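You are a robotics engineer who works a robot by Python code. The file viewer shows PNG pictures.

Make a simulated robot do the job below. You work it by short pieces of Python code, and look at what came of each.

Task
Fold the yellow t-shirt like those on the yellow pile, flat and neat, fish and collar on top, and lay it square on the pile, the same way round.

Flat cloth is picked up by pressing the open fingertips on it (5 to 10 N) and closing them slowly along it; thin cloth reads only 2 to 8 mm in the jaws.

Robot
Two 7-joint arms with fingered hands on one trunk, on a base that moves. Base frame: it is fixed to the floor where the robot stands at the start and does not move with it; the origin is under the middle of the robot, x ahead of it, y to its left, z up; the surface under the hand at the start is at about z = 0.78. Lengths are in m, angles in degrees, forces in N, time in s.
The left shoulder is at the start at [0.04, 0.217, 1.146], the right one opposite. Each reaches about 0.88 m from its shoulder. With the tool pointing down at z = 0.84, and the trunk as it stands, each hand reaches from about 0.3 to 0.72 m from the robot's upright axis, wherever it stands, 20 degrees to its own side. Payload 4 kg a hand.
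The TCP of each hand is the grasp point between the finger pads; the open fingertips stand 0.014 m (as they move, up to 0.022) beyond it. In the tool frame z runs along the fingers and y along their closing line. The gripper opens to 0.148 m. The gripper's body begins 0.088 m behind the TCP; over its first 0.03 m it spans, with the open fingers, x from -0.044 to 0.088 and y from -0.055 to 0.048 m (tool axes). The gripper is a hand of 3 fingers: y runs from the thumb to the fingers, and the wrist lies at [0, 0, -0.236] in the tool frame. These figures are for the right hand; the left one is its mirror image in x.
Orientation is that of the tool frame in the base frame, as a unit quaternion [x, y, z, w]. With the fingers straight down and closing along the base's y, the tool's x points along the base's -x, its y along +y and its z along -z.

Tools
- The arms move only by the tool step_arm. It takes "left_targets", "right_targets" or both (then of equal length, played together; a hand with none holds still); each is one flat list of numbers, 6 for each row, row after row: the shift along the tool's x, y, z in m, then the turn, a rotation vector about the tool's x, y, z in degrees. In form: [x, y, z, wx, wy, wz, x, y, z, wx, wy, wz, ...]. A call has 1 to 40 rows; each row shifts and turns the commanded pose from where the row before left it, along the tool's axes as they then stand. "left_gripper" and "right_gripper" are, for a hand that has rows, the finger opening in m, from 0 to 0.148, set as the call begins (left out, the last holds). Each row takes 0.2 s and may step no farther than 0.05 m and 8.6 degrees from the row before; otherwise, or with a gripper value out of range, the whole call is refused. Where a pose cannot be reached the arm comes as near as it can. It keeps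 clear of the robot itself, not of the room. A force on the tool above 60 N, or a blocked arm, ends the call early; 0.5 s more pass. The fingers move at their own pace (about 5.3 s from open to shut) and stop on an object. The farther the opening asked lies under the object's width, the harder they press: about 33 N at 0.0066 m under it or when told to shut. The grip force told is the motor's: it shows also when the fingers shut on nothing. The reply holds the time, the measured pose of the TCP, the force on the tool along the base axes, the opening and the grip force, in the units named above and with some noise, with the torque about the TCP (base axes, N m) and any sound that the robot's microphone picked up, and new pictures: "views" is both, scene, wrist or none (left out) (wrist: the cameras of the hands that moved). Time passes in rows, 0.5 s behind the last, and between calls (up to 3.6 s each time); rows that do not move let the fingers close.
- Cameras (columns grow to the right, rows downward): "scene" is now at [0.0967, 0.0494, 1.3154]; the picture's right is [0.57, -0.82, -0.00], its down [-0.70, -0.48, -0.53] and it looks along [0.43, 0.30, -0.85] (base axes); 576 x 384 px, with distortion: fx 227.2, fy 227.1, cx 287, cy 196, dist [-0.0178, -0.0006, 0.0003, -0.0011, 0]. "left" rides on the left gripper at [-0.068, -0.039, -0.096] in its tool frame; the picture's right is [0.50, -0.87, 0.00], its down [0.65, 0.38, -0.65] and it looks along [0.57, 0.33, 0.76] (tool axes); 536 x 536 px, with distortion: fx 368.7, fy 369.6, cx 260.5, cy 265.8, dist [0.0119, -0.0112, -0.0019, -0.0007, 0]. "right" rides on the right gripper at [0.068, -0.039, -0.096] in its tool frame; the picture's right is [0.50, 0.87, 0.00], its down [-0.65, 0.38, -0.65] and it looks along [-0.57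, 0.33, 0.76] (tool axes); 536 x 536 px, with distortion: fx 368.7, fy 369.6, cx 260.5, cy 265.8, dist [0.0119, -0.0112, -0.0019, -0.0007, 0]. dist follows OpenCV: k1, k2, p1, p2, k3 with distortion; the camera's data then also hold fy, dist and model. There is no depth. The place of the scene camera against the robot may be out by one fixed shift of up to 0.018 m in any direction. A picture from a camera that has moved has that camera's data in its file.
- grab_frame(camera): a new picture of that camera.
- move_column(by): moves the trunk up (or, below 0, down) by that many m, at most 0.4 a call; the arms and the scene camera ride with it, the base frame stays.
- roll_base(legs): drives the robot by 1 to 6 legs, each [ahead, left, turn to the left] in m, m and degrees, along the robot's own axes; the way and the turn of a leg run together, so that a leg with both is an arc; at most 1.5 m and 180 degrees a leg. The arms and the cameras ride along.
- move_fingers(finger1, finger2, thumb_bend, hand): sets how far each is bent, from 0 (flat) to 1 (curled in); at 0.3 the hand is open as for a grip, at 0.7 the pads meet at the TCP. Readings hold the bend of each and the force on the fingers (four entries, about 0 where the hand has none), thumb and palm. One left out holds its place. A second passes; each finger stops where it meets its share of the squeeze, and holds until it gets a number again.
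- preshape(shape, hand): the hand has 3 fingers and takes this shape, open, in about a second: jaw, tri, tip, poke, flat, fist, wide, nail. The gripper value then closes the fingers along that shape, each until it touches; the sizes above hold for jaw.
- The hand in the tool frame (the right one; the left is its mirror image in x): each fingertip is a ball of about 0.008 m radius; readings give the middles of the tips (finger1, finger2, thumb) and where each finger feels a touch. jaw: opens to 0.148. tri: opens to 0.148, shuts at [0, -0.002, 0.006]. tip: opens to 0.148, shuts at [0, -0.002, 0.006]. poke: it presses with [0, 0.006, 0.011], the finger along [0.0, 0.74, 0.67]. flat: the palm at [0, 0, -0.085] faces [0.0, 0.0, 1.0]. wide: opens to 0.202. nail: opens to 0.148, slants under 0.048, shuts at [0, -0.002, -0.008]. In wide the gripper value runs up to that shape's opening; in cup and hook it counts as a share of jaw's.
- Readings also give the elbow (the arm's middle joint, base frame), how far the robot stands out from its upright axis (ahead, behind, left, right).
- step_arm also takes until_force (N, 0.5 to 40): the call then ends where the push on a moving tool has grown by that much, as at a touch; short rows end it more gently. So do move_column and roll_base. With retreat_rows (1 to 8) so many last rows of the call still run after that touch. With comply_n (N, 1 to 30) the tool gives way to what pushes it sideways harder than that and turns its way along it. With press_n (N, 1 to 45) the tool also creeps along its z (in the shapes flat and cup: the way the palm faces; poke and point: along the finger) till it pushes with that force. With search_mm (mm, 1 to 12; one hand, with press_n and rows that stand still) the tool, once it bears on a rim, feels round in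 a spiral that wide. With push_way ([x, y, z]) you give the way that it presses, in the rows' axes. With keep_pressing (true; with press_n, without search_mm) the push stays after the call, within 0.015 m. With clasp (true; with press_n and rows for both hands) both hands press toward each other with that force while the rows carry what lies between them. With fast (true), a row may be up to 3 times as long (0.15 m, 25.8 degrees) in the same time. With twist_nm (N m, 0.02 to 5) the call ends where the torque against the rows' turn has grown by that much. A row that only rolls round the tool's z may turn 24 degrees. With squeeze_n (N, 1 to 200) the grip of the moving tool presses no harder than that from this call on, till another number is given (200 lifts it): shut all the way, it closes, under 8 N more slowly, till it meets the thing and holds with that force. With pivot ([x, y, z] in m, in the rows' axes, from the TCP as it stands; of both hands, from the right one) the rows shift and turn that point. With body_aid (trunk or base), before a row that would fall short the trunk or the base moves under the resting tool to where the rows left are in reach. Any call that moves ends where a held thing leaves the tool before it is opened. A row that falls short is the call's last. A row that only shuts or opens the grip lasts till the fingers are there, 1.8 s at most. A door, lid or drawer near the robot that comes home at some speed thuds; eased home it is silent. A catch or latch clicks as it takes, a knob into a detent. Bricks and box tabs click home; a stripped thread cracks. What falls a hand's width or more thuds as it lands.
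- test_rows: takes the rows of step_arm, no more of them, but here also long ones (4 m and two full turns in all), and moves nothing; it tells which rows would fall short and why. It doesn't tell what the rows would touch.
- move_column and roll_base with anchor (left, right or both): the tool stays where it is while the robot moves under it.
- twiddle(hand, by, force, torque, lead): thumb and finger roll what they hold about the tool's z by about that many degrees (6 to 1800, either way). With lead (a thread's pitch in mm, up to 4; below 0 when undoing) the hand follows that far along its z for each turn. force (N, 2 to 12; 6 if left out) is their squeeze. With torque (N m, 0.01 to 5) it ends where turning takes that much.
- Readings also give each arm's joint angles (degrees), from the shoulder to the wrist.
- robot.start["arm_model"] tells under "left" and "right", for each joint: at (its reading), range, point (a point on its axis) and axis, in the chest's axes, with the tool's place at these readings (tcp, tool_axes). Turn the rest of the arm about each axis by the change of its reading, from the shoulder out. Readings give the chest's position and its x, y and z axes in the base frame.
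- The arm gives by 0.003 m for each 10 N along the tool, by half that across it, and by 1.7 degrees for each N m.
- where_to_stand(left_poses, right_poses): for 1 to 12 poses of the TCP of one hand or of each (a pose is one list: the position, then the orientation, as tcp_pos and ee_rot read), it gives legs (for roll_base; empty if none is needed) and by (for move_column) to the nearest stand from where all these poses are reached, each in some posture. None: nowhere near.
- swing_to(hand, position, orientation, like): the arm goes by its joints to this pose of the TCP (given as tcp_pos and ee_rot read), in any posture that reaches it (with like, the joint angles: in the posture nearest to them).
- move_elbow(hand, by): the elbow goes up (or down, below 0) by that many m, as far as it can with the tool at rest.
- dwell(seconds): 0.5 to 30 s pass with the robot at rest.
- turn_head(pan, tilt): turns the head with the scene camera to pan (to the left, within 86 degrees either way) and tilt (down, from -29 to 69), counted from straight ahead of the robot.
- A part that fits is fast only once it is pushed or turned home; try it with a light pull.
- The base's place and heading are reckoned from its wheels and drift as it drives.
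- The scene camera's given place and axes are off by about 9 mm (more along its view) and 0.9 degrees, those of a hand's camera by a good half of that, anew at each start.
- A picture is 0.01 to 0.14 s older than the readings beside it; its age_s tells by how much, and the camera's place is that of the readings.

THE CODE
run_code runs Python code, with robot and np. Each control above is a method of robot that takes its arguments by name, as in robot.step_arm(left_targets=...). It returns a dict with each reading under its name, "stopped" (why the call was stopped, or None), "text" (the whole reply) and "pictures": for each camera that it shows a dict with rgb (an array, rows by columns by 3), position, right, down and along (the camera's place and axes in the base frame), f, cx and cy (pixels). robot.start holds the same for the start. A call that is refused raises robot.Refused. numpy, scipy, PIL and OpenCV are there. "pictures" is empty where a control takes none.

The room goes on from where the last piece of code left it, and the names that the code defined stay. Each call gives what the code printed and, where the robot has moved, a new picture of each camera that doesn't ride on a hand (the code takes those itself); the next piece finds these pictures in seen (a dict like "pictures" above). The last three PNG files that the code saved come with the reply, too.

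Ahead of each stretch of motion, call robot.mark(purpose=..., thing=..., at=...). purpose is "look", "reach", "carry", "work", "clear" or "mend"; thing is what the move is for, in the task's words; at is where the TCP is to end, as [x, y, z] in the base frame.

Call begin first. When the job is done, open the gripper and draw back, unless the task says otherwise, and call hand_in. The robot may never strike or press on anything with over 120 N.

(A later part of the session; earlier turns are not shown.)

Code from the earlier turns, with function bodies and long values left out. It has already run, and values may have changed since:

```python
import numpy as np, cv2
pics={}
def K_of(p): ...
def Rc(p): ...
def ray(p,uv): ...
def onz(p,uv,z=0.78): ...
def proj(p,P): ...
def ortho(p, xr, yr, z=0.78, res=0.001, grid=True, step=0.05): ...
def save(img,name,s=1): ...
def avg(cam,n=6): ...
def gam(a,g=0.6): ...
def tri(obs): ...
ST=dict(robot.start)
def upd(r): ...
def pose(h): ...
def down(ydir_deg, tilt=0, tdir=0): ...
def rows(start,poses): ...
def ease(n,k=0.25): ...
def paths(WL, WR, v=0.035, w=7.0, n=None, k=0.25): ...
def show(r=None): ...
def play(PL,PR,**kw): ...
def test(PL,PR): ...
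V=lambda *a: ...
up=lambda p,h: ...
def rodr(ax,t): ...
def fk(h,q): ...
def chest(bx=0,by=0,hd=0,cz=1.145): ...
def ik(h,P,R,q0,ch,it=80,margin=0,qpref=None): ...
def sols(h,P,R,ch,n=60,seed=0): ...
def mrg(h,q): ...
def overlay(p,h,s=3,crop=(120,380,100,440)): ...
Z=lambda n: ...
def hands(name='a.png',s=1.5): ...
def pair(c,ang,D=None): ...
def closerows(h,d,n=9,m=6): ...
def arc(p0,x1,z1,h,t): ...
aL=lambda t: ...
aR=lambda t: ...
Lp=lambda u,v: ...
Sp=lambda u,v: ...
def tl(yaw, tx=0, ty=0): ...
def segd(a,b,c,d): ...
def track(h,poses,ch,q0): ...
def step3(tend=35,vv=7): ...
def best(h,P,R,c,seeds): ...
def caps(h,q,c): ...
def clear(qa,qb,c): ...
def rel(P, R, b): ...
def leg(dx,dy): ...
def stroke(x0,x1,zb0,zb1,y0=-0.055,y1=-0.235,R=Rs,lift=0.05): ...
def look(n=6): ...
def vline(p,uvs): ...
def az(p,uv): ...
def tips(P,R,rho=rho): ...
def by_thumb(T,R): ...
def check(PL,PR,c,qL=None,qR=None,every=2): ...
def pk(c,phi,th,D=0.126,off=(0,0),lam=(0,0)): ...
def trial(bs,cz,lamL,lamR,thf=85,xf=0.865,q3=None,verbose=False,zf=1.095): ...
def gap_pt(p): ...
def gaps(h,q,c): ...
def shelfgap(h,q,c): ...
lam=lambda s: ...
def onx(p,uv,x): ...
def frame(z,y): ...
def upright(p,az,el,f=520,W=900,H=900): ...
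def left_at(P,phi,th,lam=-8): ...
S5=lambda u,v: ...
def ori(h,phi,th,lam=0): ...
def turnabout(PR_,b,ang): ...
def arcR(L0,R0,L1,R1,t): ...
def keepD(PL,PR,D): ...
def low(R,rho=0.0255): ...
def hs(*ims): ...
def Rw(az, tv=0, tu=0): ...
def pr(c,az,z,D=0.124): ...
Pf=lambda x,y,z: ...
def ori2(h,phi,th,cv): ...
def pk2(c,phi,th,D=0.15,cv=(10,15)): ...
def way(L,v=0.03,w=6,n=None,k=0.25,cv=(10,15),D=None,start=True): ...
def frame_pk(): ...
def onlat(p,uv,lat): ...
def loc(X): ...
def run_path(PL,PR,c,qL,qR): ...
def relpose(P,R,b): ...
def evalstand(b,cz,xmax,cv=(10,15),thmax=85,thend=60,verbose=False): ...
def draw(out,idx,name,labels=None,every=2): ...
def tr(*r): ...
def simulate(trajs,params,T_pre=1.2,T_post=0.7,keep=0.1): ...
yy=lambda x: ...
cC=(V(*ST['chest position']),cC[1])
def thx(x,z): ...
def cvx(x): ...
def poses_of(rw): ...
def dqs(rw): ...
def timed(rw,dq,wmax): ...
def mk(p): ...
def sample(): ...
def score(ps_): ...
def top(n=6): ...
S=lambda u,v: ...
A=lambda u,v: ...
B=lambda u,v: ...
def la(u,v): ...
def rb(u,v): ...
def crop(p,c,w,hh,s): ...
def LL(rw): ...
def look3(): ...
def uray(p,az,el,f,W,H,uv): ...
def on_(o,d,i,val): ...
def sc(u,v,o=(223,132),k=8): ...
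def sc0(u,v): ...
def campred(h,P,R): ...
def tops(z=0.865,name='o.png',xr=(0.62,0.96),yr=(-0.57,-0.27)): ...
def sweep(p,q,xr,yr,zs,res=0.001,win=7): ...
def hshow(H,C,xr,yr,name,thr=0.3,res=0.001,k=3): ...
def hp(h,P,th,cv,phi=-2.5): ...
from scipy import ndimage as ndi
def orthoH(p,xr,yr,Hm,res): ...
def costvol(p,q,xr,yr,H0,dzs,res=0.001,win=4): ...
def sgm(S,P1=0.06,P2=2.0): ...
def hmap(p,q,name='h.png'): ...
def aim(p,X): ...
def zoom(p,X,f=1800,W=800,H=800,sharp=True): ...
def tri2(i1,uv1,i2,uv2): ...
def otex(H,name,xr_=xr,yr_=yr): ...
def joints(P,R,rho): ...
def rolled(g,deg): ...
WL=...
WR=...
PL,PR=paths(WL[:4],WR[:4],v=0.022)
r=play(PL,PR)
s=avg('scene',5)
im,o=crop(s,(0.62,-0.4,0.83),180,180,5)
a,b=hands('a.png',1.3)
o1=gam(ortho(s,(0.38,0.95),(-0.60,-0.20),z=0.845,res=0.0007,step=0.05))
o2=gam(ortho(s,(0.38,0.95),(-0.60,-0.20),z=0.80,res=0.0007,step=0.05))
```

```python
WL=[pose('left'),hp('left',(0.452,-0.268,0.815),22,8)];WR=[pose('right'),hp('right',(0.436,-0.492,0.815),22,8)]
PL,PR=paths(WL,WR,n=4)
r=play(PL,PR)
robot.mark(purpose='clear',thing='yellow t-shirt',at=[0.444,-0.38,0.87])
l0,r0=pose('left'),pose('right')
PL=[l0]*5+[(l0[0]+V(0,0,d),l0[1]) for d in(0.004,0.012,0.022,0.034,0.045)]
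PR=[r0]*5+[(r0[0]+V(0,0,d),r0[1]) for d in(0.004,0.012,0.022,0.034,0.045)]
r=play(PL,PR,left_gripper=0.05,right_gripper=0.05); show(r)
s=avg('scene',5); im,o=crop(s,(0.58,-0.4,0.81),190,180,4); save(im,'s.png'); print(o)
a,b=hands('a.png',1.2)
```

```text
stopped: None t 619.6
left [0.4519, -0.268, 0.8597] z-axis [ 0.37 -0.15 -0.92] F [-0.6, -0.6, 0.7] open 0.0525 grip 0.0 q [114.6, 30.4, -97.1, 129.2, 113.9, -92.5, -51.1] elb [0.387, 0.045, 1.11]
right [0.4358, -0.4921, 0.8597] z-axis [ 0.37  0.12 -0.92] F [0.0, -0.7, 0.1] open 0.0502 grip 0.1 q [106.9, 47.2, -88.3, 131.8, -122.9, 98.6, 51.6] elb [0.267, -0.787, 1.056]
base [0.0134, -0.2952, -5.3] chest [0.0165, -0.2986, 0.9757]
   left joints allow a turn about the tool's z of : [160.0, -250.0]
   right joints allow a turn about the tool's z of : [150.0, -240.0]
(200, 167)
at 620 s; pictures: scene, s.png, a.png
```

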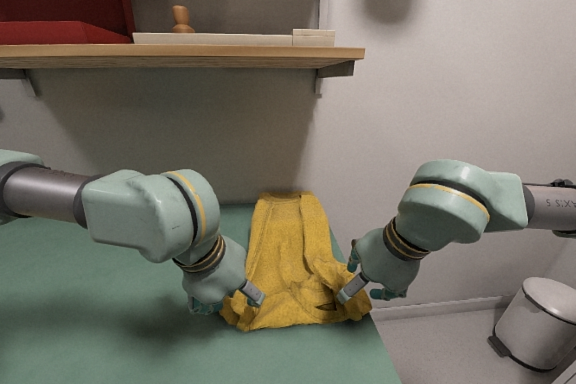

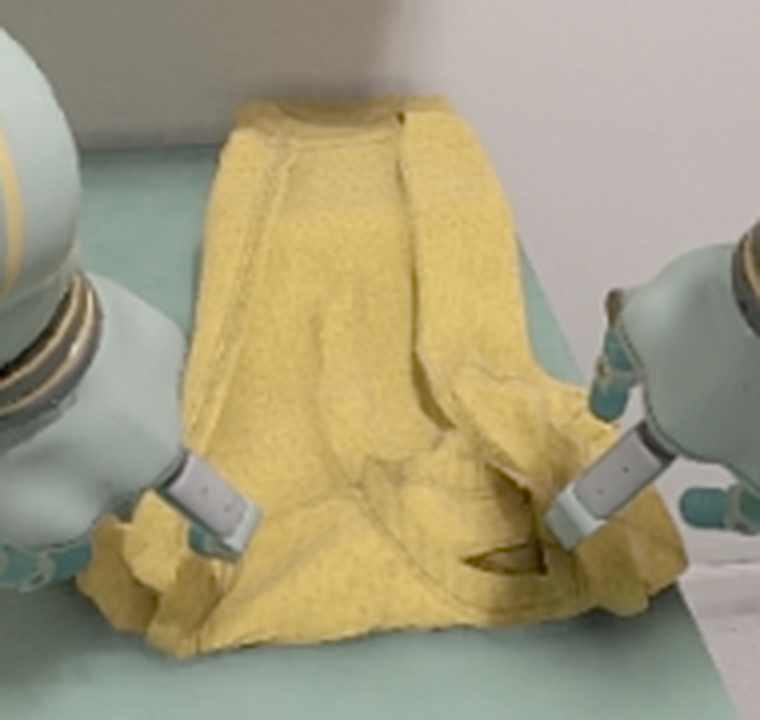

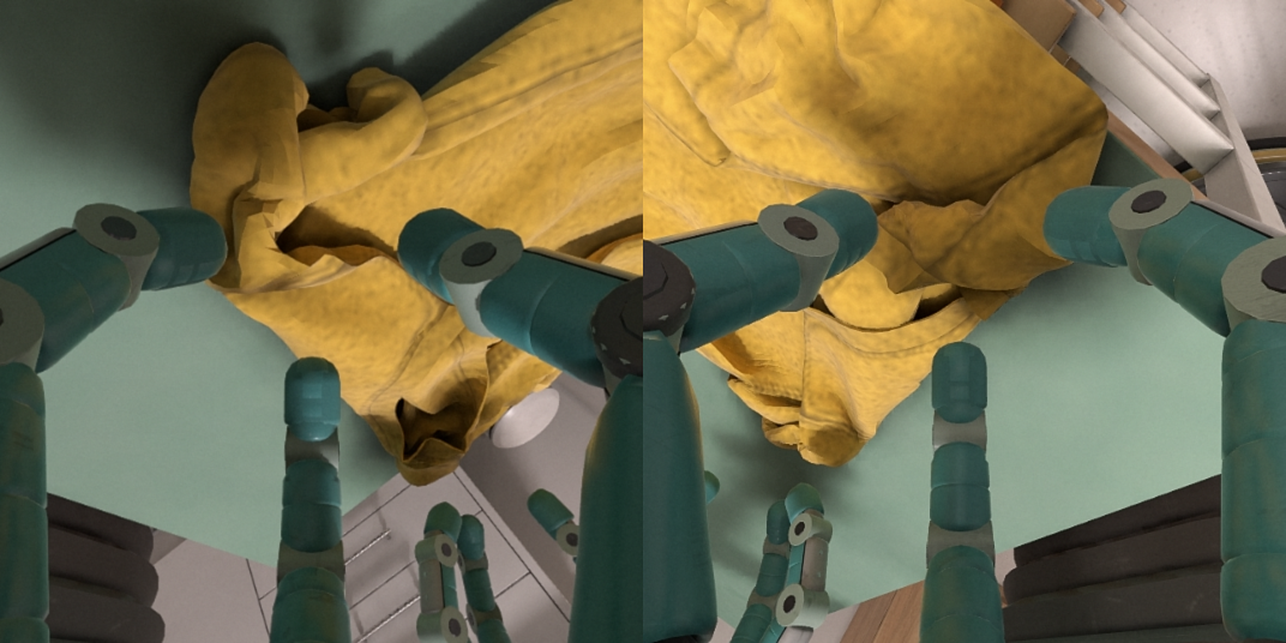

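```python
robot.mark(purpose='clear',thing='yellow t-shirt',at=[0.444,-0.38,0.99])
r=upd(robot.move_column(by=0.13))
r=upd(robot.turn_head(pan=-8,tilt=48)); show()
s=avg('scene',8);a=avg('left',8);b=avg('right',8); pics['k1']=(s,a,b)
def tab(ps,z=0.79,xr_=(0.33,0.73),yr_=(-0.60,-0.16),res=0.0007,name='o.png'):
    save(np.hstack([gam(ortho(p,xr_,yr_,z=z,res=res,step=0.05)) for p in ps]),name)
tab((a,b,s))
save(np.hstack([a['rgb'],b['rgb']]),'a.png',1.3)
```

```text
left [0.4521, -0.2682, 0.9893] z-axis [ 0.37 -0.15 -0.92] F [-0.5, -0.6, 0.3] open 0.0525 grip 0.1 q [114.6, 30.4, -97.2, 129.4, 113.7, -92.3, -50.9] elb [0.387, 0.045, 1.241]
right [0.4359, -0.4922, 0.9899] z-axis [ 0.37  0.12 -0.92] F [0.4, -0.3, 0.0] open 0.0502 grip 0.2 q [107.0, 47.2, -88.3, 131.9, -122.9, 98.6, 51.6] elb [0.267, -0.787, 1.186]
base [0.0134, -0.2952, -5.3] chest [0.0171, -0.2987, 1.1059]
at 623 s; pictures: scene, o.png, a.png
```

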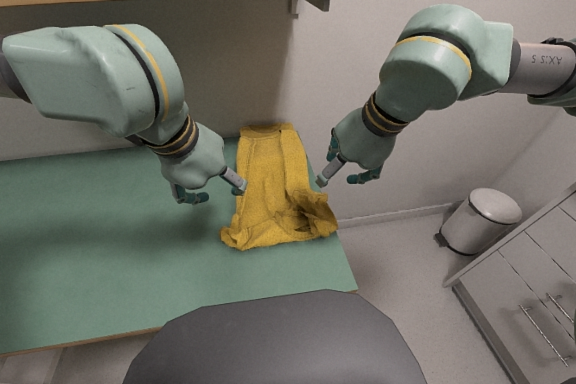

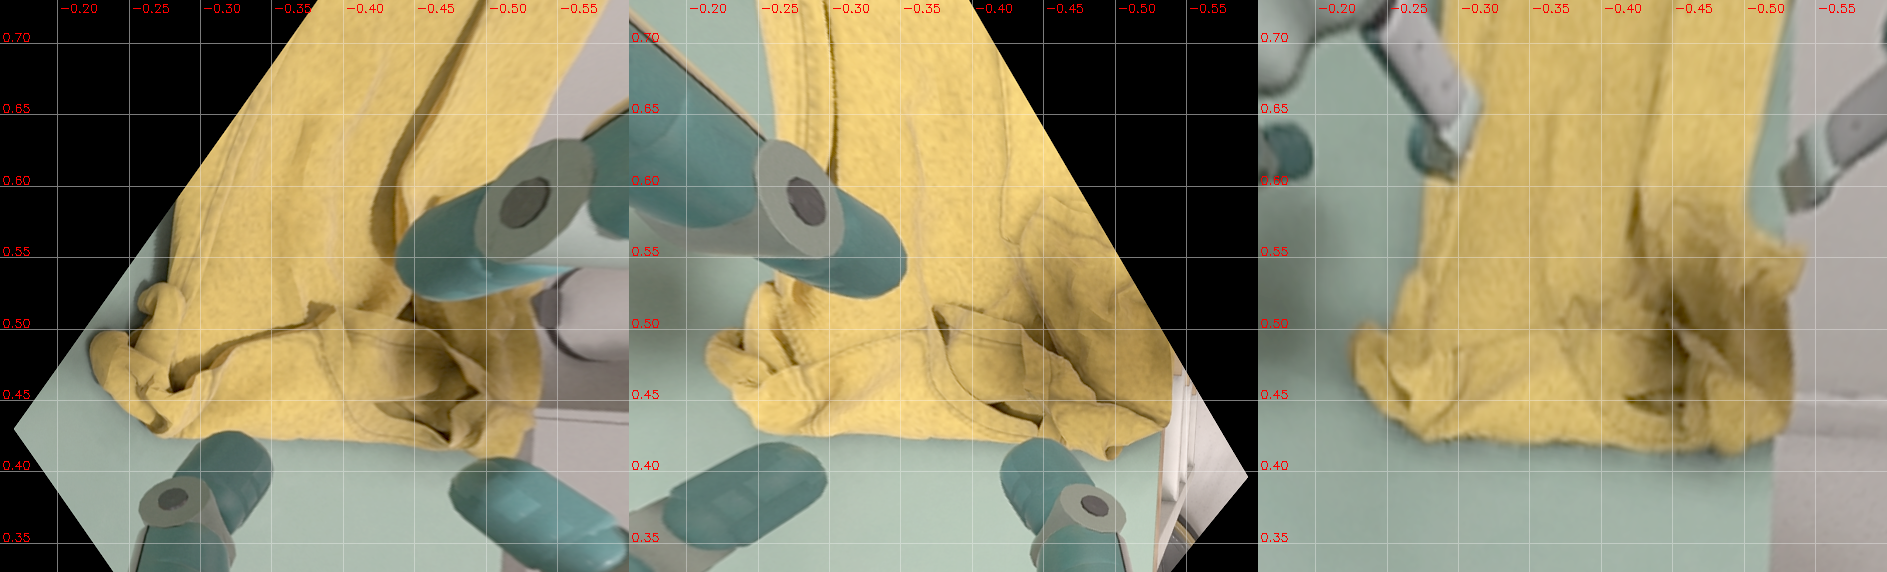

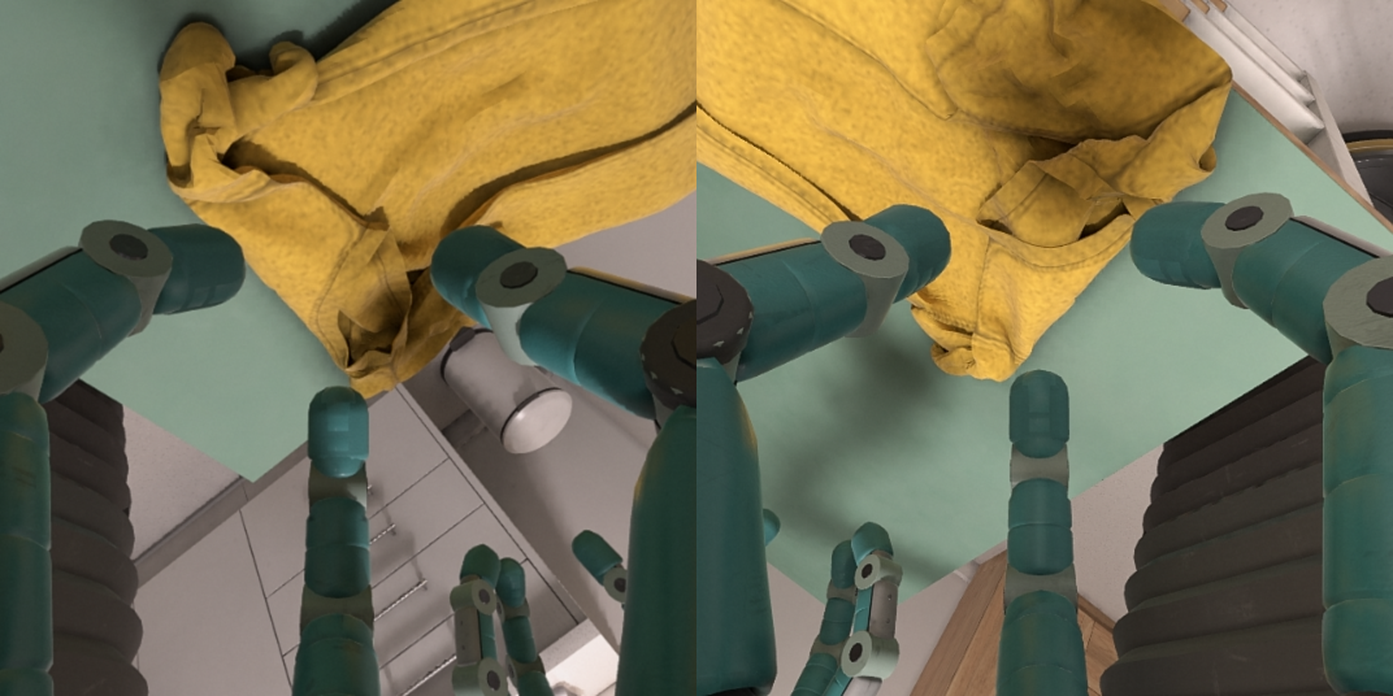

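```python
o1=gam(ortho(pics['s2'],(0.25,0.90),(-0.15,0.60),z=0.783,res=0.001,step=0.05))
o2=gam(ortho(pics['s32'],(0.25,0.90),(-0.15,0.60),z=0.785,res=0.001,step=0.05))
save(np.hstack([o1,o2]),'o.png')
a=avg('left',16);b=avg('right',16)
za,ia=zoom(a,(0.48,-0.27,0.80),1500,700,700);zb,ib=zoom(b,(0.50,-0.47,0.80),1100,700,700)
save(np.hstack([za,zb]),'u.png')
```

```text
at 623 s; pictures: o.png, u.png
```

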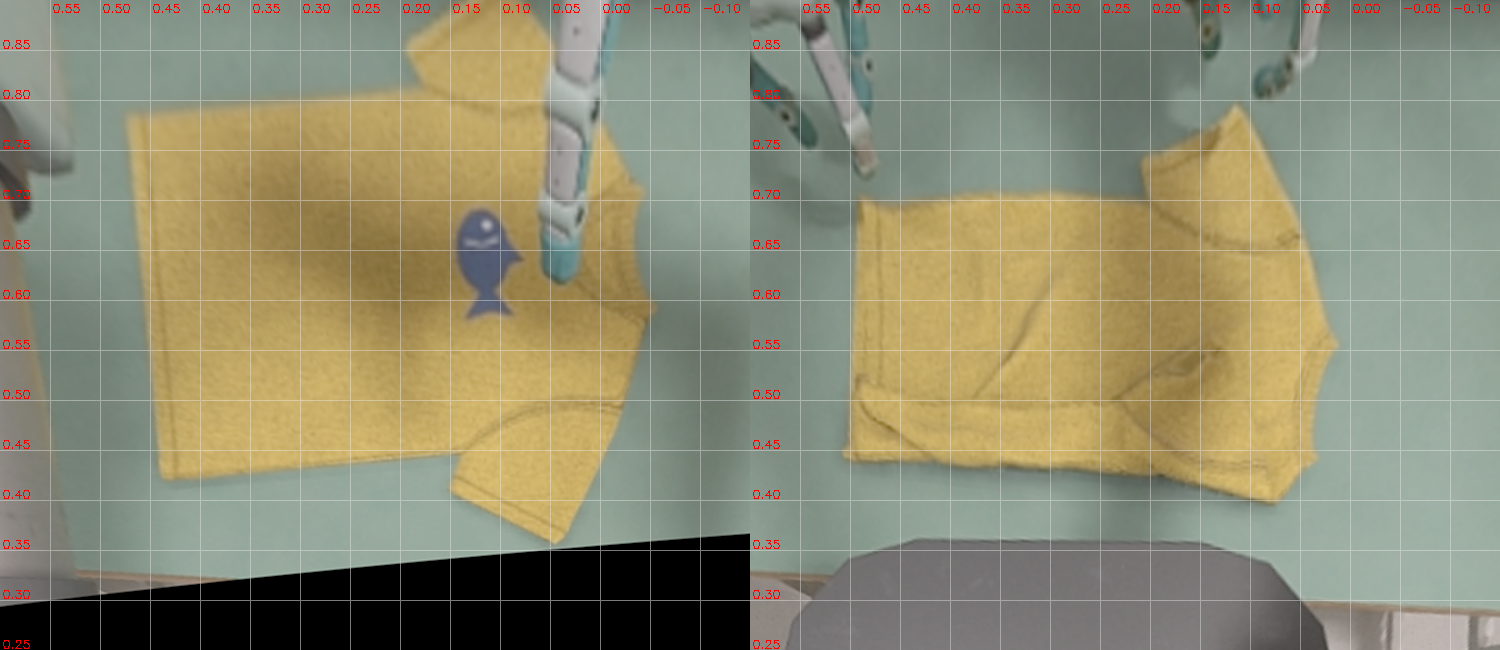

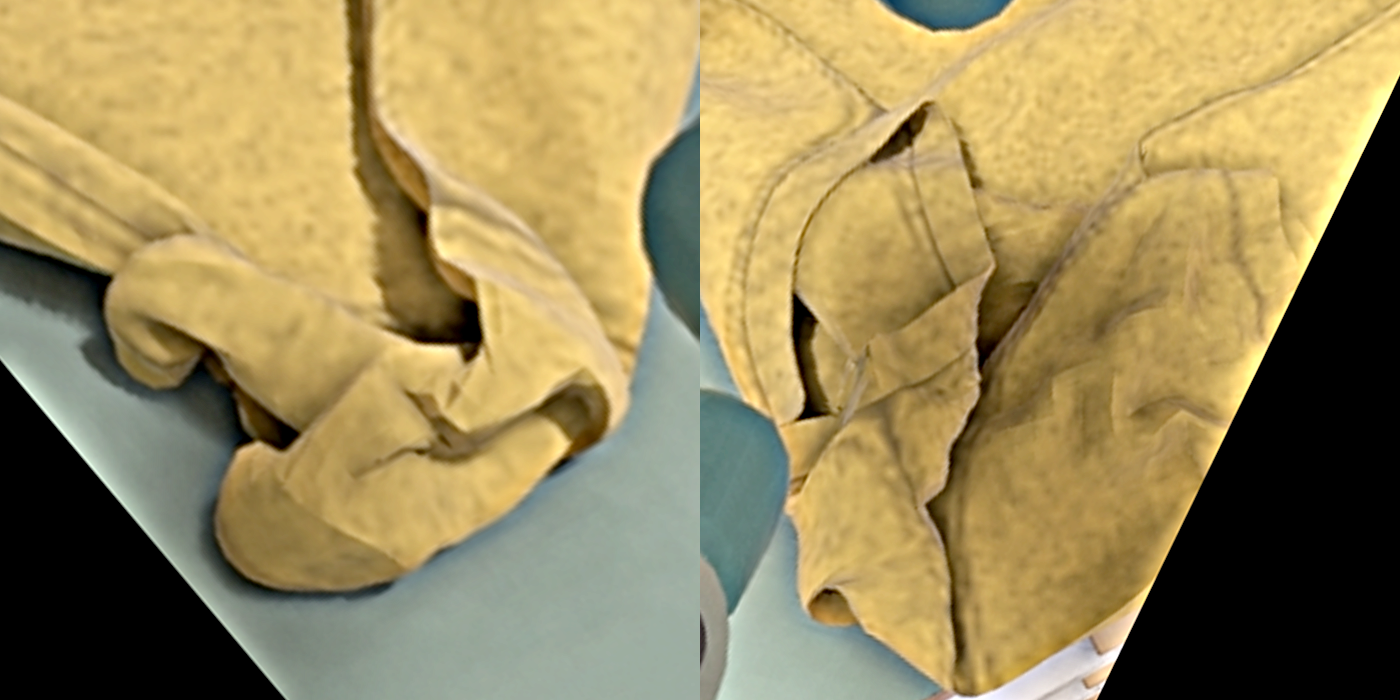

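```python
def hmap2(p,q,xr,yr,z0,base,name='h.png',rng0=0.03,top=0.06,k=3,tex=None):
    H0=np.full((len(np.arange(xr[1],xr[0],-0.001)),len(np.arange(yr[1],yr[0],-0.001))),z0)
    for it,(rng,sm) in enumerate([(rng0,7),(0.016,4),(0.01,3)]):
        dzs=np.arange(-rng,rng+1e-6,0.001);S=costvol(p,q,xr,yr,H0,dzs);kk=sgm(S,0.15,6.0)
        Hh=H0+dzs[kk];Cc=np.take_along_axis(S,kk[None],0)[0]
        w=np.clip(Cc,0.02,1)**3;H0=ndi.gaussian_filter(Hh*w,sm)/ndi.gaussian_filter(w,sm)
    Hk=cv2.resize(np.clip(H0,base,base+0.08),None,fx=k,fy=k);X,Y=np.meshgrid(xr[1]-np.arange(Hk.shape[0])*0.001/k,yr[1]-np.arange(Hk.shape[1])*0.001/k,indexing='ij')
    pp=tex or p;uv=proj(pp,np.c_[X.ravel(),Y.ravel(),Hk.ravel()]).reshape(*X.shape,2).astype('f4')
    col=gam(cv2.remap(pp['rgb'],uv[...,0],uv[...,1],cv2.INTER_CUBIC)).copy()
    for x in np.arange(np.ceil(xr[0]/0.02)*0.02,xr[1]-0.005,0.02):
        i=int((xr[1]-x)/0.001);cv2.putText(col,f'{x:.2f}',(0,i*k+4),0,0.45,(255,0,0),1)
        for y in np.arange(np.ceil(yr[0]/0.02)*0.02,yr[1]-0.005,0.02):
            j=int((yr[1]-y)/0.001)
            if i<Hh.shape[0] and j<Hh.shape[1] and Cc[i,j]>0.35: cv2.putText(col,f'{(Hh[i,j]-base)*1000:.0f}',(j*k-8,i*k+4),0,0.45,(0,0,160),1)
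            cv2.putText(col,f'{y:.2f}',(j*k-22,12),0,0.42,(255,0,0),1)
    save(col,name);return Hh,Cc
Hh,Cc=hmap2(a,b,(0.39,0.61),(-0.56,-0.20),0.80,0.78,k=4)
print('tri L neck',tri([(a,(384/1.3,207/1.3)),(b,((978-697)/1.3,222/1.3))]))
```

```text
tri L neck (array([ 0.51641174, -0.3749518 ,  0.79459545]), [array([-3. ,  1.9]), array([-3. , -1.9])])
at 623 s; pictures: h.png
```

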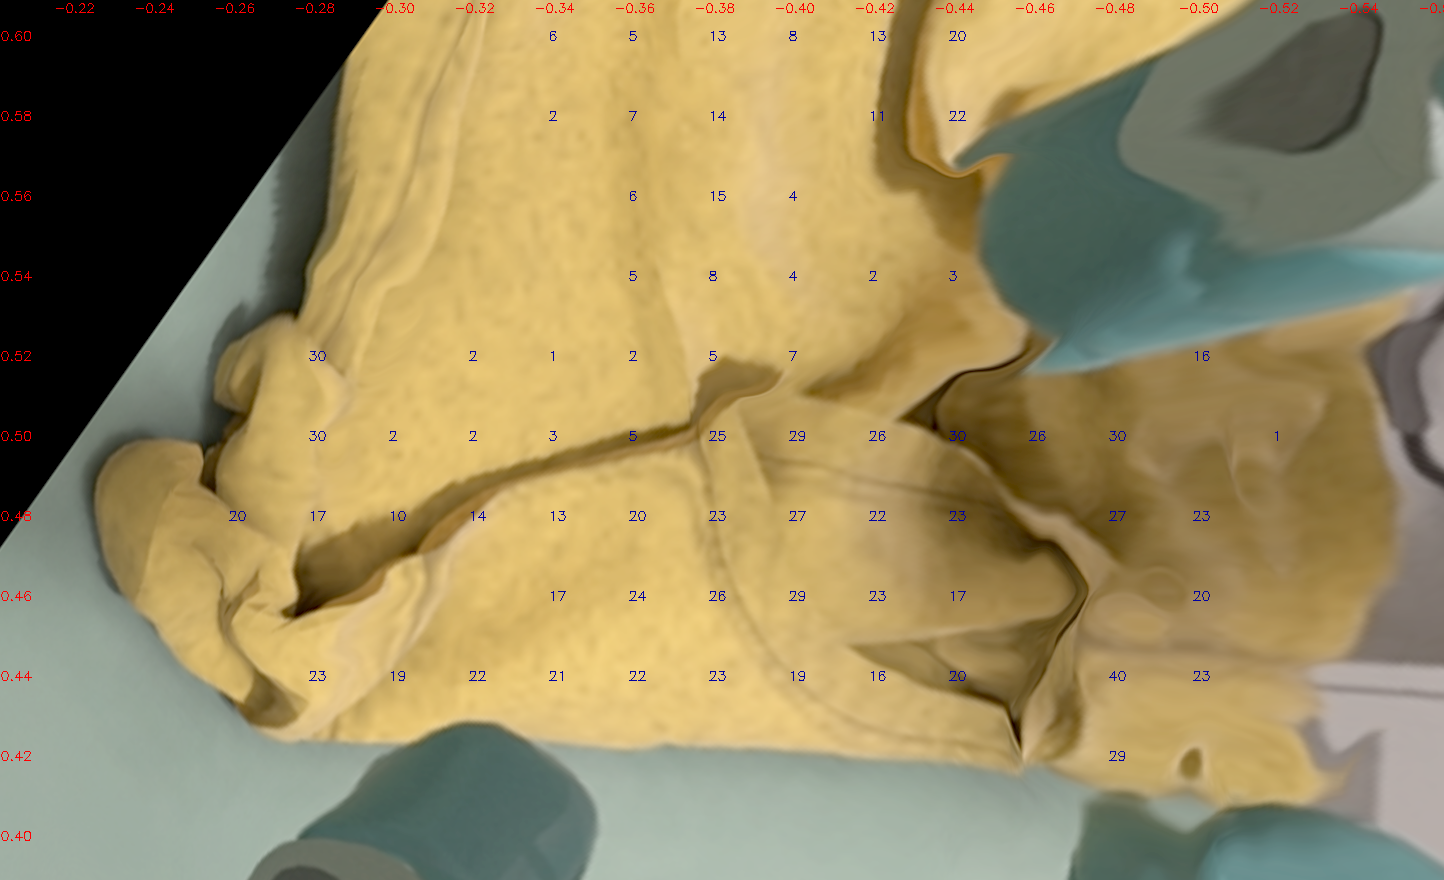

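```python
cC2=chest(); print(cC2[0])
g=hp('right',(0.495,-0.386,0.805),0,4,0)
WR=[pose('right'),hp('right',(0.49,-0.40,0.88),4,6,0),(g[0]+V(0,0,0.035),g[1]),g]
WL=[pose('left'),hp('left',(0.45,-0.21,0.96),14,6,0),hp('left',(0.45,-0.17,0.945),10,3,0),hp('left',(0.45,-0.16,0.94),8,2,0)]
PL,PR=paths(WL,WR,v=0.028)
W2=[g,hp('right',(0.47,-0.386,0.85),0,4,0),hp('right',(0.42,-0.386,0.868),3,4,0),hp('right',(0.365,-0.386,0.845),6,4,0),hp('right',(0.338,-0.386,0.808),8,4,0)]
_,P2=paths(None,W2,v=0.022)
print(len(PR),len(P2)); test(PL+[PL[-1]]*len(P2),PR+P2); q=check(PL+[PL[-1]]*len(P2),PR+P2,cC2,None,None,4)
```

```text
[0.008 0.    1.145]
11 12
every row is in reach
0 [ 0.447 -0.376  0.986] e 0.008 0.000 shelf 0.210 0.208 arm 0.128 [102 -21 -92  75 109 -95 -57] [ 105   87  -96  107 -115   92   -6]
4 [ 0.464 -0.331  0.947] e 0.000 0.000 shelf 0.200 0.144 arm 0.093 [  99  -19  -91   75  113 -100  -56] [  98   72 -100  101 -114   91    2]
8 [ 0.473 -0.276  0.888] e 0.000 0.000 shelf 0.180 0.147 arm 0.120 [  97  -10  -93   83  119 -102  -55] [  89   60 -104   92 -113   88    5]
12 [ 0.468 -0.273  0.884] e 0.000 0.000 shelf 0.174 0.155 arm 0.122 [  96   -9  -93   83  121 -102  -56] [  89   61 -104   93 -113   87    6]
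16 [ 0.435 -0.273  0.904] e 0.000 0.000 shelf 0.174 0.195 arm 0.110 [  96   -9  -93   83  121 -102  -56] [  94   73 -104  113 -118   90   13]
20 [ 0.4   -0.273  0.884] e 0.000 0.000 shelf 0.174 0.291 arm 0.141 [  96   -9  -93   83  121 -102  -56] [  88   83 -107  128 -127   81   24]
22 [ 0.394 -0.273  0.874] e 0.000 0.000 shelf 0.174 0.314 arm 0.148 [  96   -9  -93   83  121 -102  -56] [  85   84 -109  129 -130   76   27]
at 623 s; pictures: scene
```

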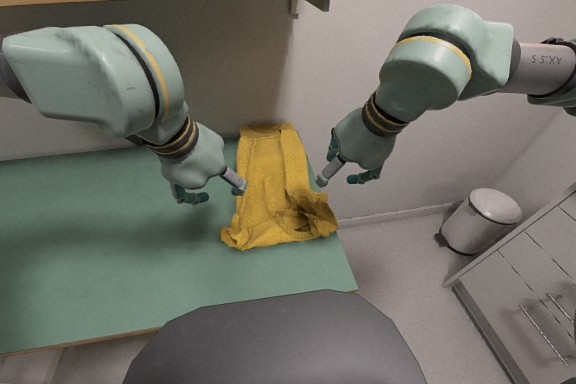

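```python
def cnow(): return (V(*ST['chest position']),np.array(ST['chest axes']).T)
q=check(PL+[PL[-1]]*len(P2),PR+P2,cnow(),None,None,5)
robot.mark(purpose='mend',thing='yellow t-shirt',at=[0.495,-0.386,0.805])
r=play(PL,PR); show(r)
a,b=hands('a.png',1.2)
```

```text
0 [ 0.447 -0.376  0.986] e 0.000 0.000 shelf 0.201 0.208 arm 0.120 [114  31 -97 128 114 -92 -52] [ 106   45  -89  129 -123   98   51]
5 [ 0.468 -0.318  0.933] e 0.000 0.000 shelf 0.197 0.135 arm 0.097 [112  37 -99 128 118 -93 -57] [  96   28  -94  108 -119   96   45]
10 [ 0.473 -0.273  0.872] e 0.000 0.000 shelf 0.174 0.167 arm 0.122 [ 110   44 -102  125  124  -97  -66] [  87   20  -98   95 -120   92   42]
15 [ 0.446 -0.273  0.902] e 0.000 0.000 shelf 0.174 0.174 arm 0.112 [ 110   44 -102  125  124  -97  -66] [  93   24  -95  111 -120   97   52]
20 [ 0.4   -0.273  0.884] e 0.000 0.000 shelf 0.174 0.242 arm 0.141 [ 110   44 -102  125  124  -97  -66] [  89   25  -99  135 -136   99   75]
22 [ 0.394 -0.273  0.874] e 0.000 0.000 shelf 0.174 0.255 arm 0.148 [ 110   44 -102  125  124  -97  -66] [  86   24 -102  137 -141   99   79]
stopped: None t 626.4
left [0.4494, -0.1597, 0.94] z-axis [ 0.14 -0.04 -0.99] F [-0.3, -0.4, 0.7] open 0.0525 grip 0.0 q [111.0, 44.0, -102.5, 126.5, 124.6, -96.5, -64.5] elb [0.359, 0.122, 1.202]
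right [0.4951, -0.3864, 0.8046] z-axis [ 0.01  0.07 -1.  ] F [0.0, -0.1, 0.0] open 0.0502 grip 0.1 q [87.2, 21.2, -97.9, 97.2, -120.7, 92.8, 43.4] elb [0.372, -0.653, 1.086]
base [0.0134, -0.2952, -5.3] chest [0.0177, -0.2976, 1.1059]
   left joints allow a turn about the tool's z of : [150.0, -260.0]
   right joints allow a turn about the tool's z of : [160.0, -220.0]
at 626 s; pictures: scene, a.png
```

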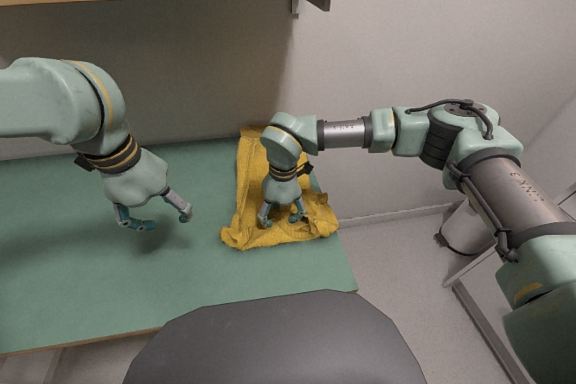

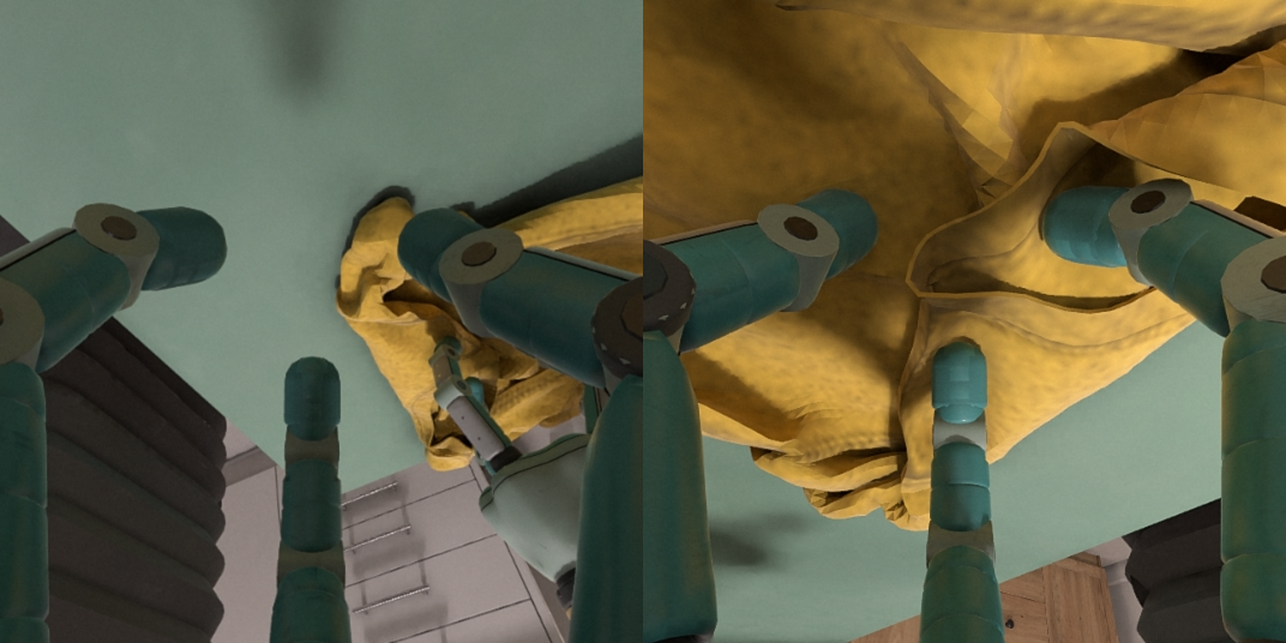

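```python
r=upd(robot.step_arm(right_targets=Z(11),right_gripper=0.0))
print(ST['right_opening'],ST['right_finger_force'])
b0=avg('right',2)
_,P2=paths(None,[pose('right')]+W2[1:4],v=0.02)
robot.mark(purpose='mend',thing='yellow t-shirt',at=[0.338,-0.386,0.808])
r=play(None,P2); show(r)
a=avg('left',3);b=avg('right',3);s=avg('scene',4)
save(np.hstack([b0['rgb'],b['rgb'],a['rgb']]),'a.png',1.1)
tab((a,s),xr_=(0.28,0.65))
```

```text
0.0 32.8
stopped: None t 633.8
left [0.4494, -0.1602, 0.9406] z-axis [ 0.14 -0.04 -0.99] F [-0.2, -0.4, 0.6] open 0.0525 grip 0.2 q [111.1, 43.9, -102.5, 126.3, 124.7, -96.5, -64.5] elb [0.359, 0.121, 1.203]
right [0.3653, -0.3863, 0.8456] z-axis [ 0.1   0.07 -0.99] F [0.4, -1.0, 0.1] open 0.0 grip 33.1 q [90.2, 26.0, -95.9, 132.0, -130.9, 99.3, 71.1] elb [0.36, -0.681, 1.105]
base [0.0134, -0.2952, -5.3] chest [0.0174, -0.2977, 1.1059]
   right joints allow a turn about the tool's z of : [130.0, -270.0]
at 634 s; pictures: scene, a.png, o.png
```

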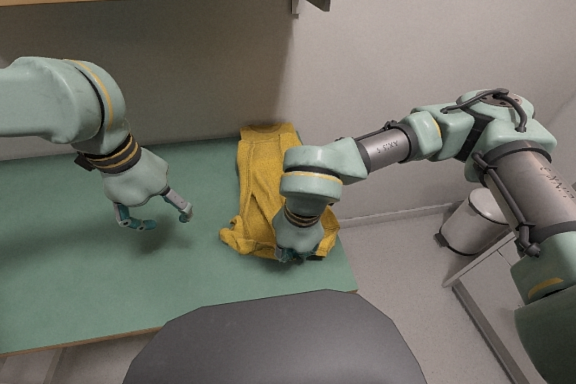

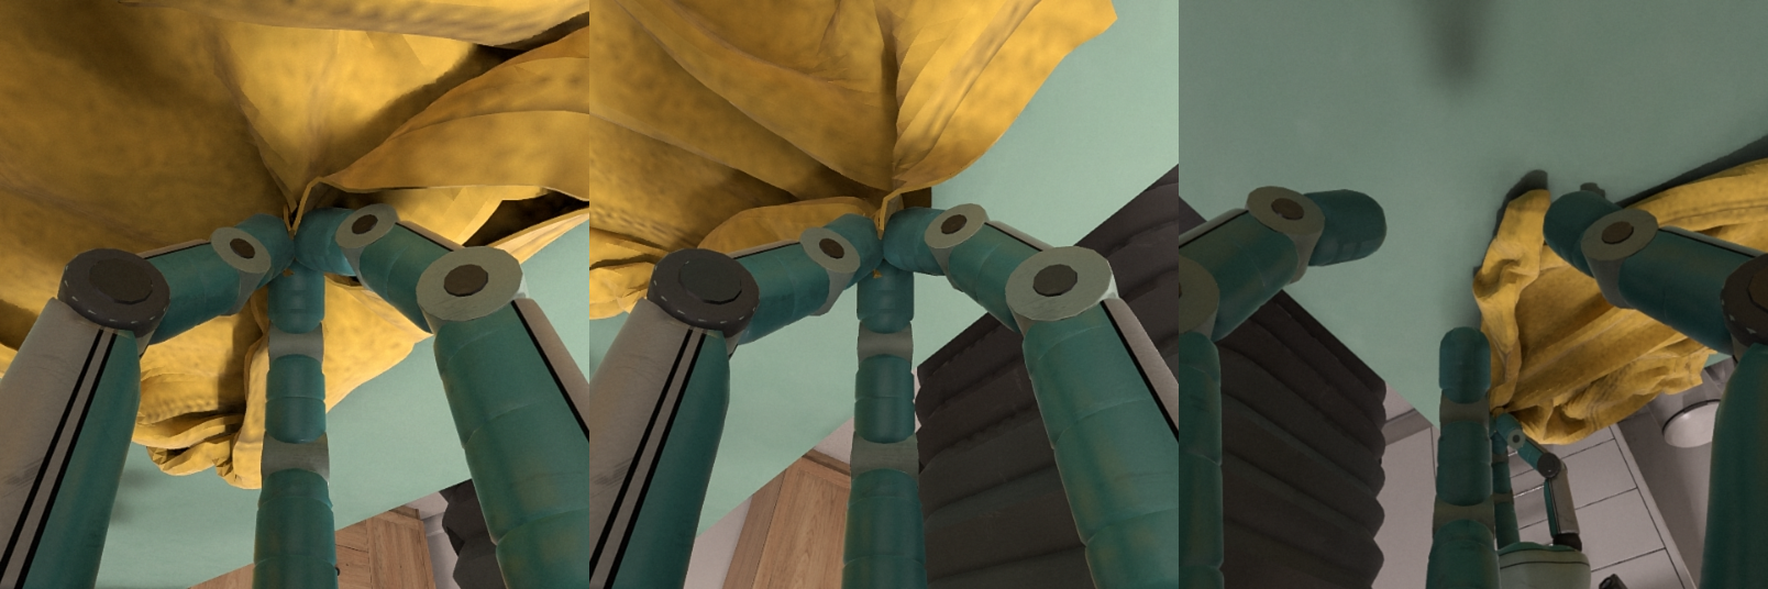

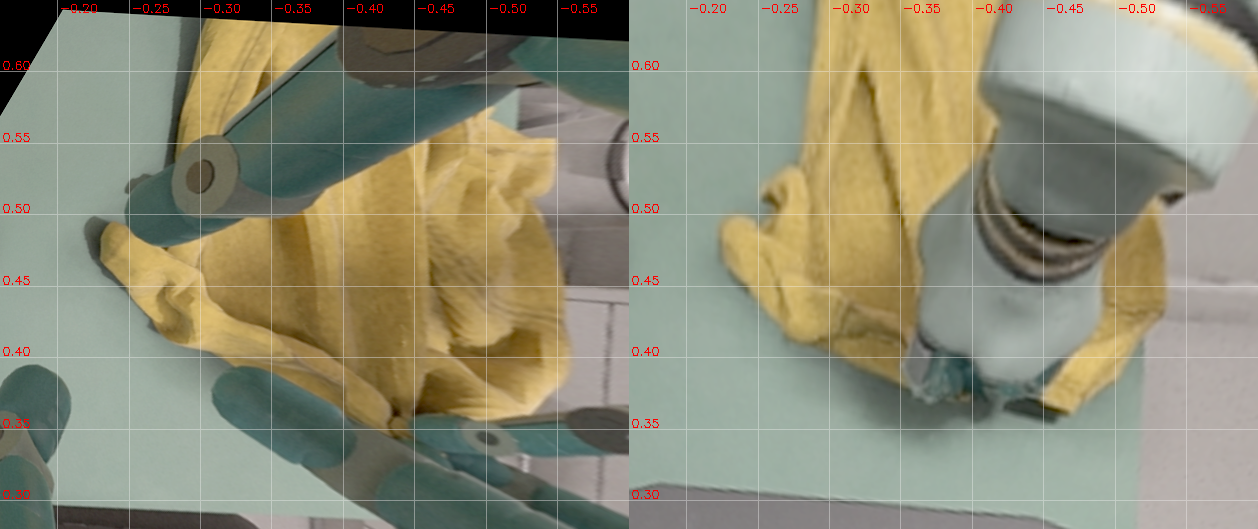

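```python
WR=[pose('right'),hp('right',(0.357,-0.368,0.825),7,8,0),hp('right',(0.351,-0.353,0.803),8,10,0)]
WL=[pose('left'),hp('left',(0.468,-0.20,0.895),5,10,0),hp('left',(0.478,-0.228,0.85),3,14,0)]
PL,PR=paths(WL,WR,v=0.022)
test(PL,PR); q=check(PL,PR,cnow(),None,None,3)
if clear(*q,cnow())>0.02:
    robot.mark(purpose='mend',thing='yellow t-shirt',at=[0.351,-0.353,0.803])
    r=play(PL,PR); show(r)
    a=avg('left',5);b=avg('right',5);s=avg('scene',4)
    save(np.hstack([a['rgb'],b['rgb']]),'a.png',1.3)
    tab((a,b,s),z=0.795,xr_=(0.30,0.62),yr_=(-0.50,-0.14),res=0.0006)
```

```text
every row is in reach
0 [ 0.408 -0.275  0.889] e 0.000 0.000 shelf 0.171 0.233 arm 0.128 [ 109   44 -102  124  123  -95  -67] [  89   26  -96  131 -131   98   71]
3 [ 0.413 -0.285  0.857] e 0.000 0.000 shelf 0.161 0.248 arm 0.112 [ 99  42 -98 119 117 -87 -73] [  86   25  -97  133 -137   96   74]
6 [ 0.414 -0.29   0.826] e 0.000 0.000 shelf 0.170 0.262 arm 0.092 [ 91  40 -97 115 111 -82 -76] [  82   24  -98  133 -142   94   77]
stopped: None t 635.8
left [0.4785, -0.2284, 0.8492] z-axis [ 0.05 -0.24 -0.97] F [0.1, -0.5, 1.0] open 0.0525 grip 0.1 q [91.6, 39.7, -97.3, 115.7, 111.0, -82.5, -75.0] elb [0.39, 0.096, 1.111]
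right [0.3509, -0.3538, 0.8034] z-axis [ 0.14  0.17 -0.98] F [0.9, -2.0, 2.3] open 0.0 grip 32.6 q [82.8, 23.6, -98.6, 134.5, -142.8, 95.7, 78.2] elb [0.364, -0.667, 1.059]
base [0.0134, -0.2952, -5.3] chest [0.0174, -0.2979, 1.106]
   left joints allow a turn about the tool's z of : [100.0, -270.0]
   right joints allow a turn about the tool's z of : [120.0, -310.0]
at 636 s; pictures: scene, a.png, o.png
```

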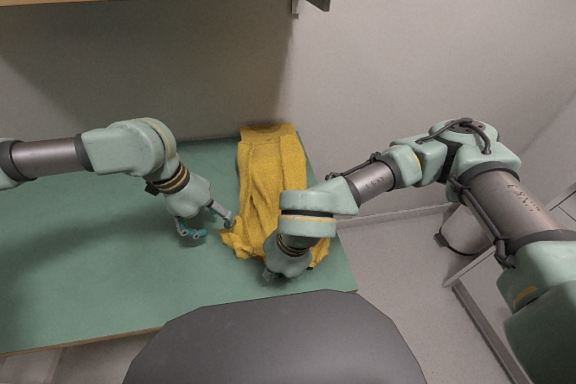

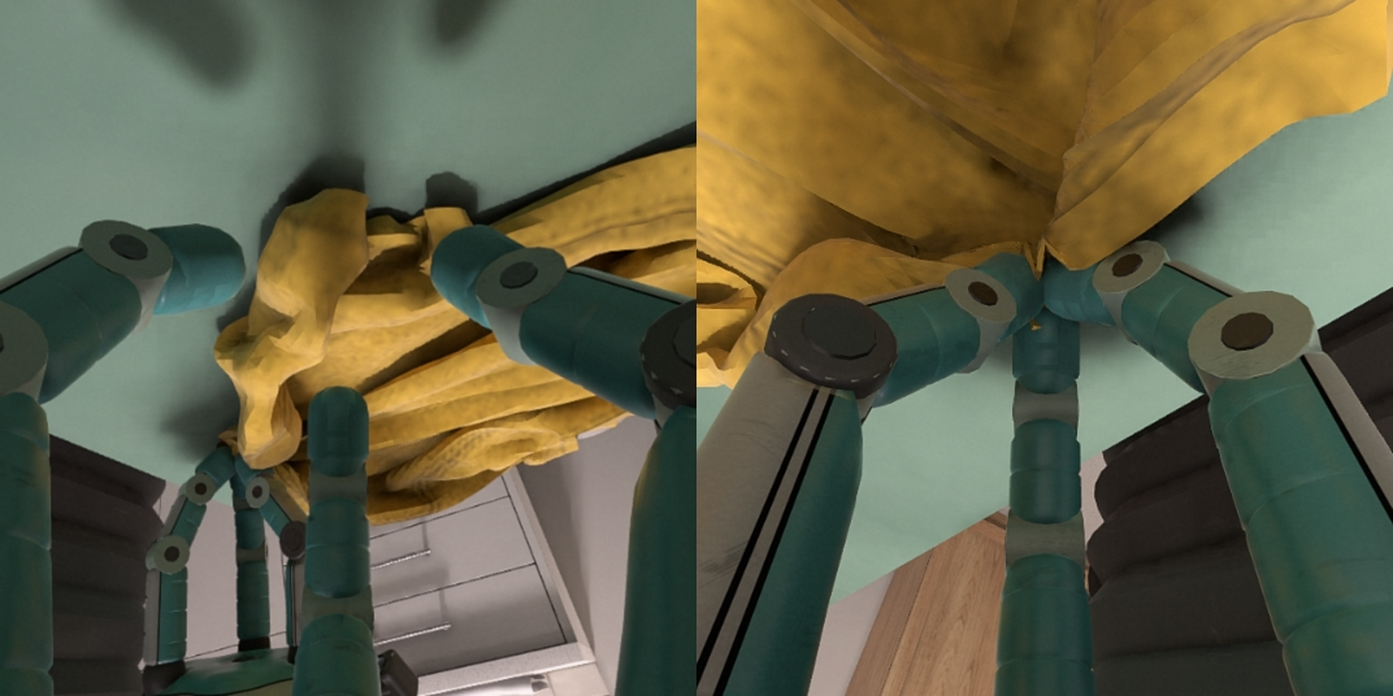

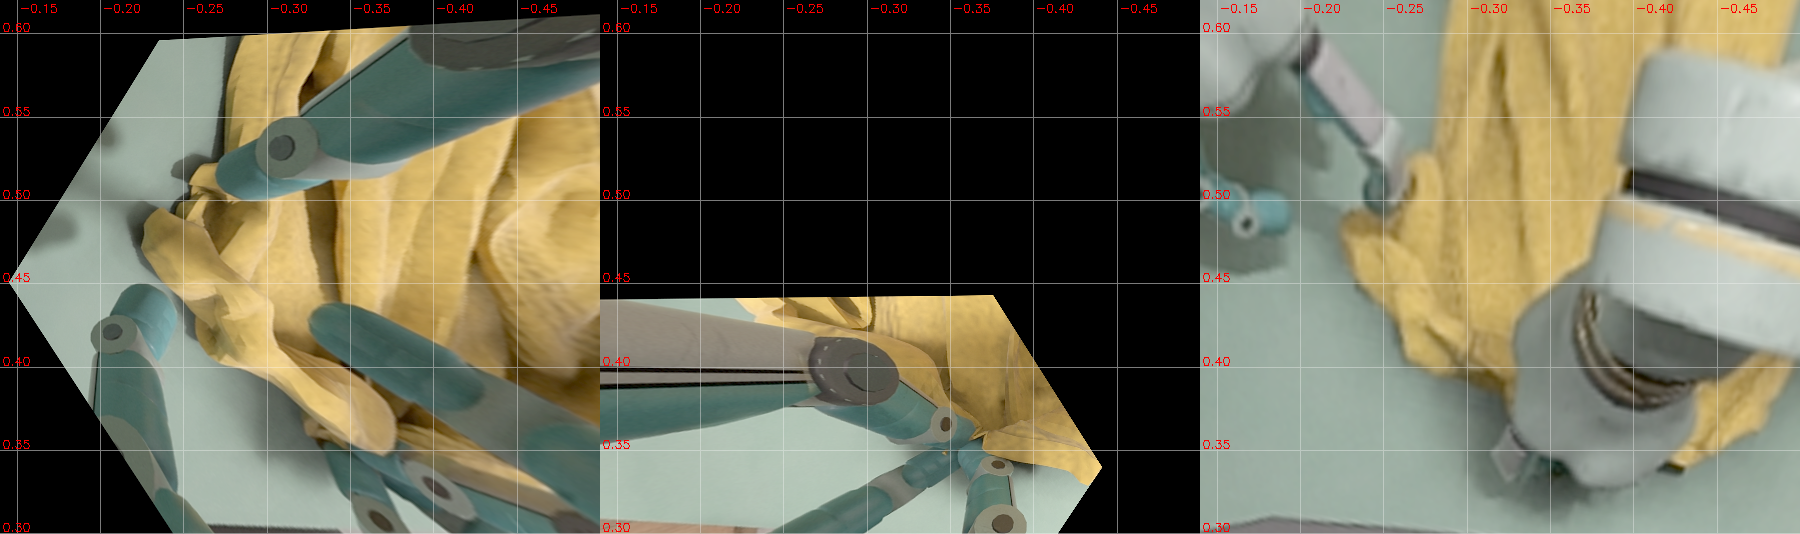

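```python
g=hp('left',(0.481,-0.238,0.7985),1,3,0)
PL,_=paths([pose('left'),(g[0]+V(0,0.002,0.022),g[1]),g],None,n=5)
q=check(PL,[pose('right')]*len(PL),cnow(),None,None,9)
robot.mark(purpose='mend',thing='yellow t-shirt',at=[0.481,-0.238,0.7985])
r=play(PL,None,left_gripper=0.042); a0=avg('left',2); print(ST['left_contact_force'])
r=upd(robot.step_arm(left_targets=Z(10),left_gripper=0.0)); print(ST['left_opening'],ST['left_finger_force'])
a1=avg('left',2)
PL,_=paths([pose('left'),hp('left',(0.475,-0.215,0.83),1,3,0),hp('left',(0.455,-0.165,0.835),1,0,0)],None,v=0.018)
r=play(PL,None); show(r)
a=avg('left',4);s=avg('scene',5)
save(np.hstack([a0['rgb'],a1['rgb'],a['rgb']]),'a.png',1.1)
tab((a,s),z=0.795,xr_=(0.30,0.65),yr_=(-0.50,-0.08),res=0.0006)
```

```text
0 [ 0.415 -0.292  0.825] e 0.000 0.000 shelf 0.169 0.262 arm 0.090 [ 92  38 -98 113 112 -84 -75] [  83   24  -99  133 -142   95   77]
4 [ 0.416 -0.296  0.801] e 0.000 0.000 shelf 0.191 0.262 arm 0.076 [  90   30 -104  107  111  -88  -71] [  83   24  -99  133 -142   95   77]
[0.1, -0.2, 0.6]
0.0 32.4
stopped: None t 644.0
left [0.4546, -0.1647, 0.8331] z-axis [ 0.02 -0.   -1.  ] F [0.1, -1.0, -0.5] open 0.0 grip 33.3 q [96.5, 40.5, -105.8, 119.5, 114.8, -92.3, -68.3] elb [0.386, 0.102, 1.132]
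right [0.351, -0.3534, 0.8032] z-axis [ 0.14  0.17 -0.98] F [1.0, -1.6, 2.0] open 0.0 grip 33.1 q [82.7, 23.6, -98.6, 134.5, -142.8, 95.6, 78.1] elb [0.364, -0.667, 1.058]
base [0.0134, -0.2952, -5.3] chest [0.0173, -0.2979, 1.1059]
   left joints allow a turn about the tool's z of : [110.0, -260.0]
at 644 s; pictures: scene, a.png, o.png
```

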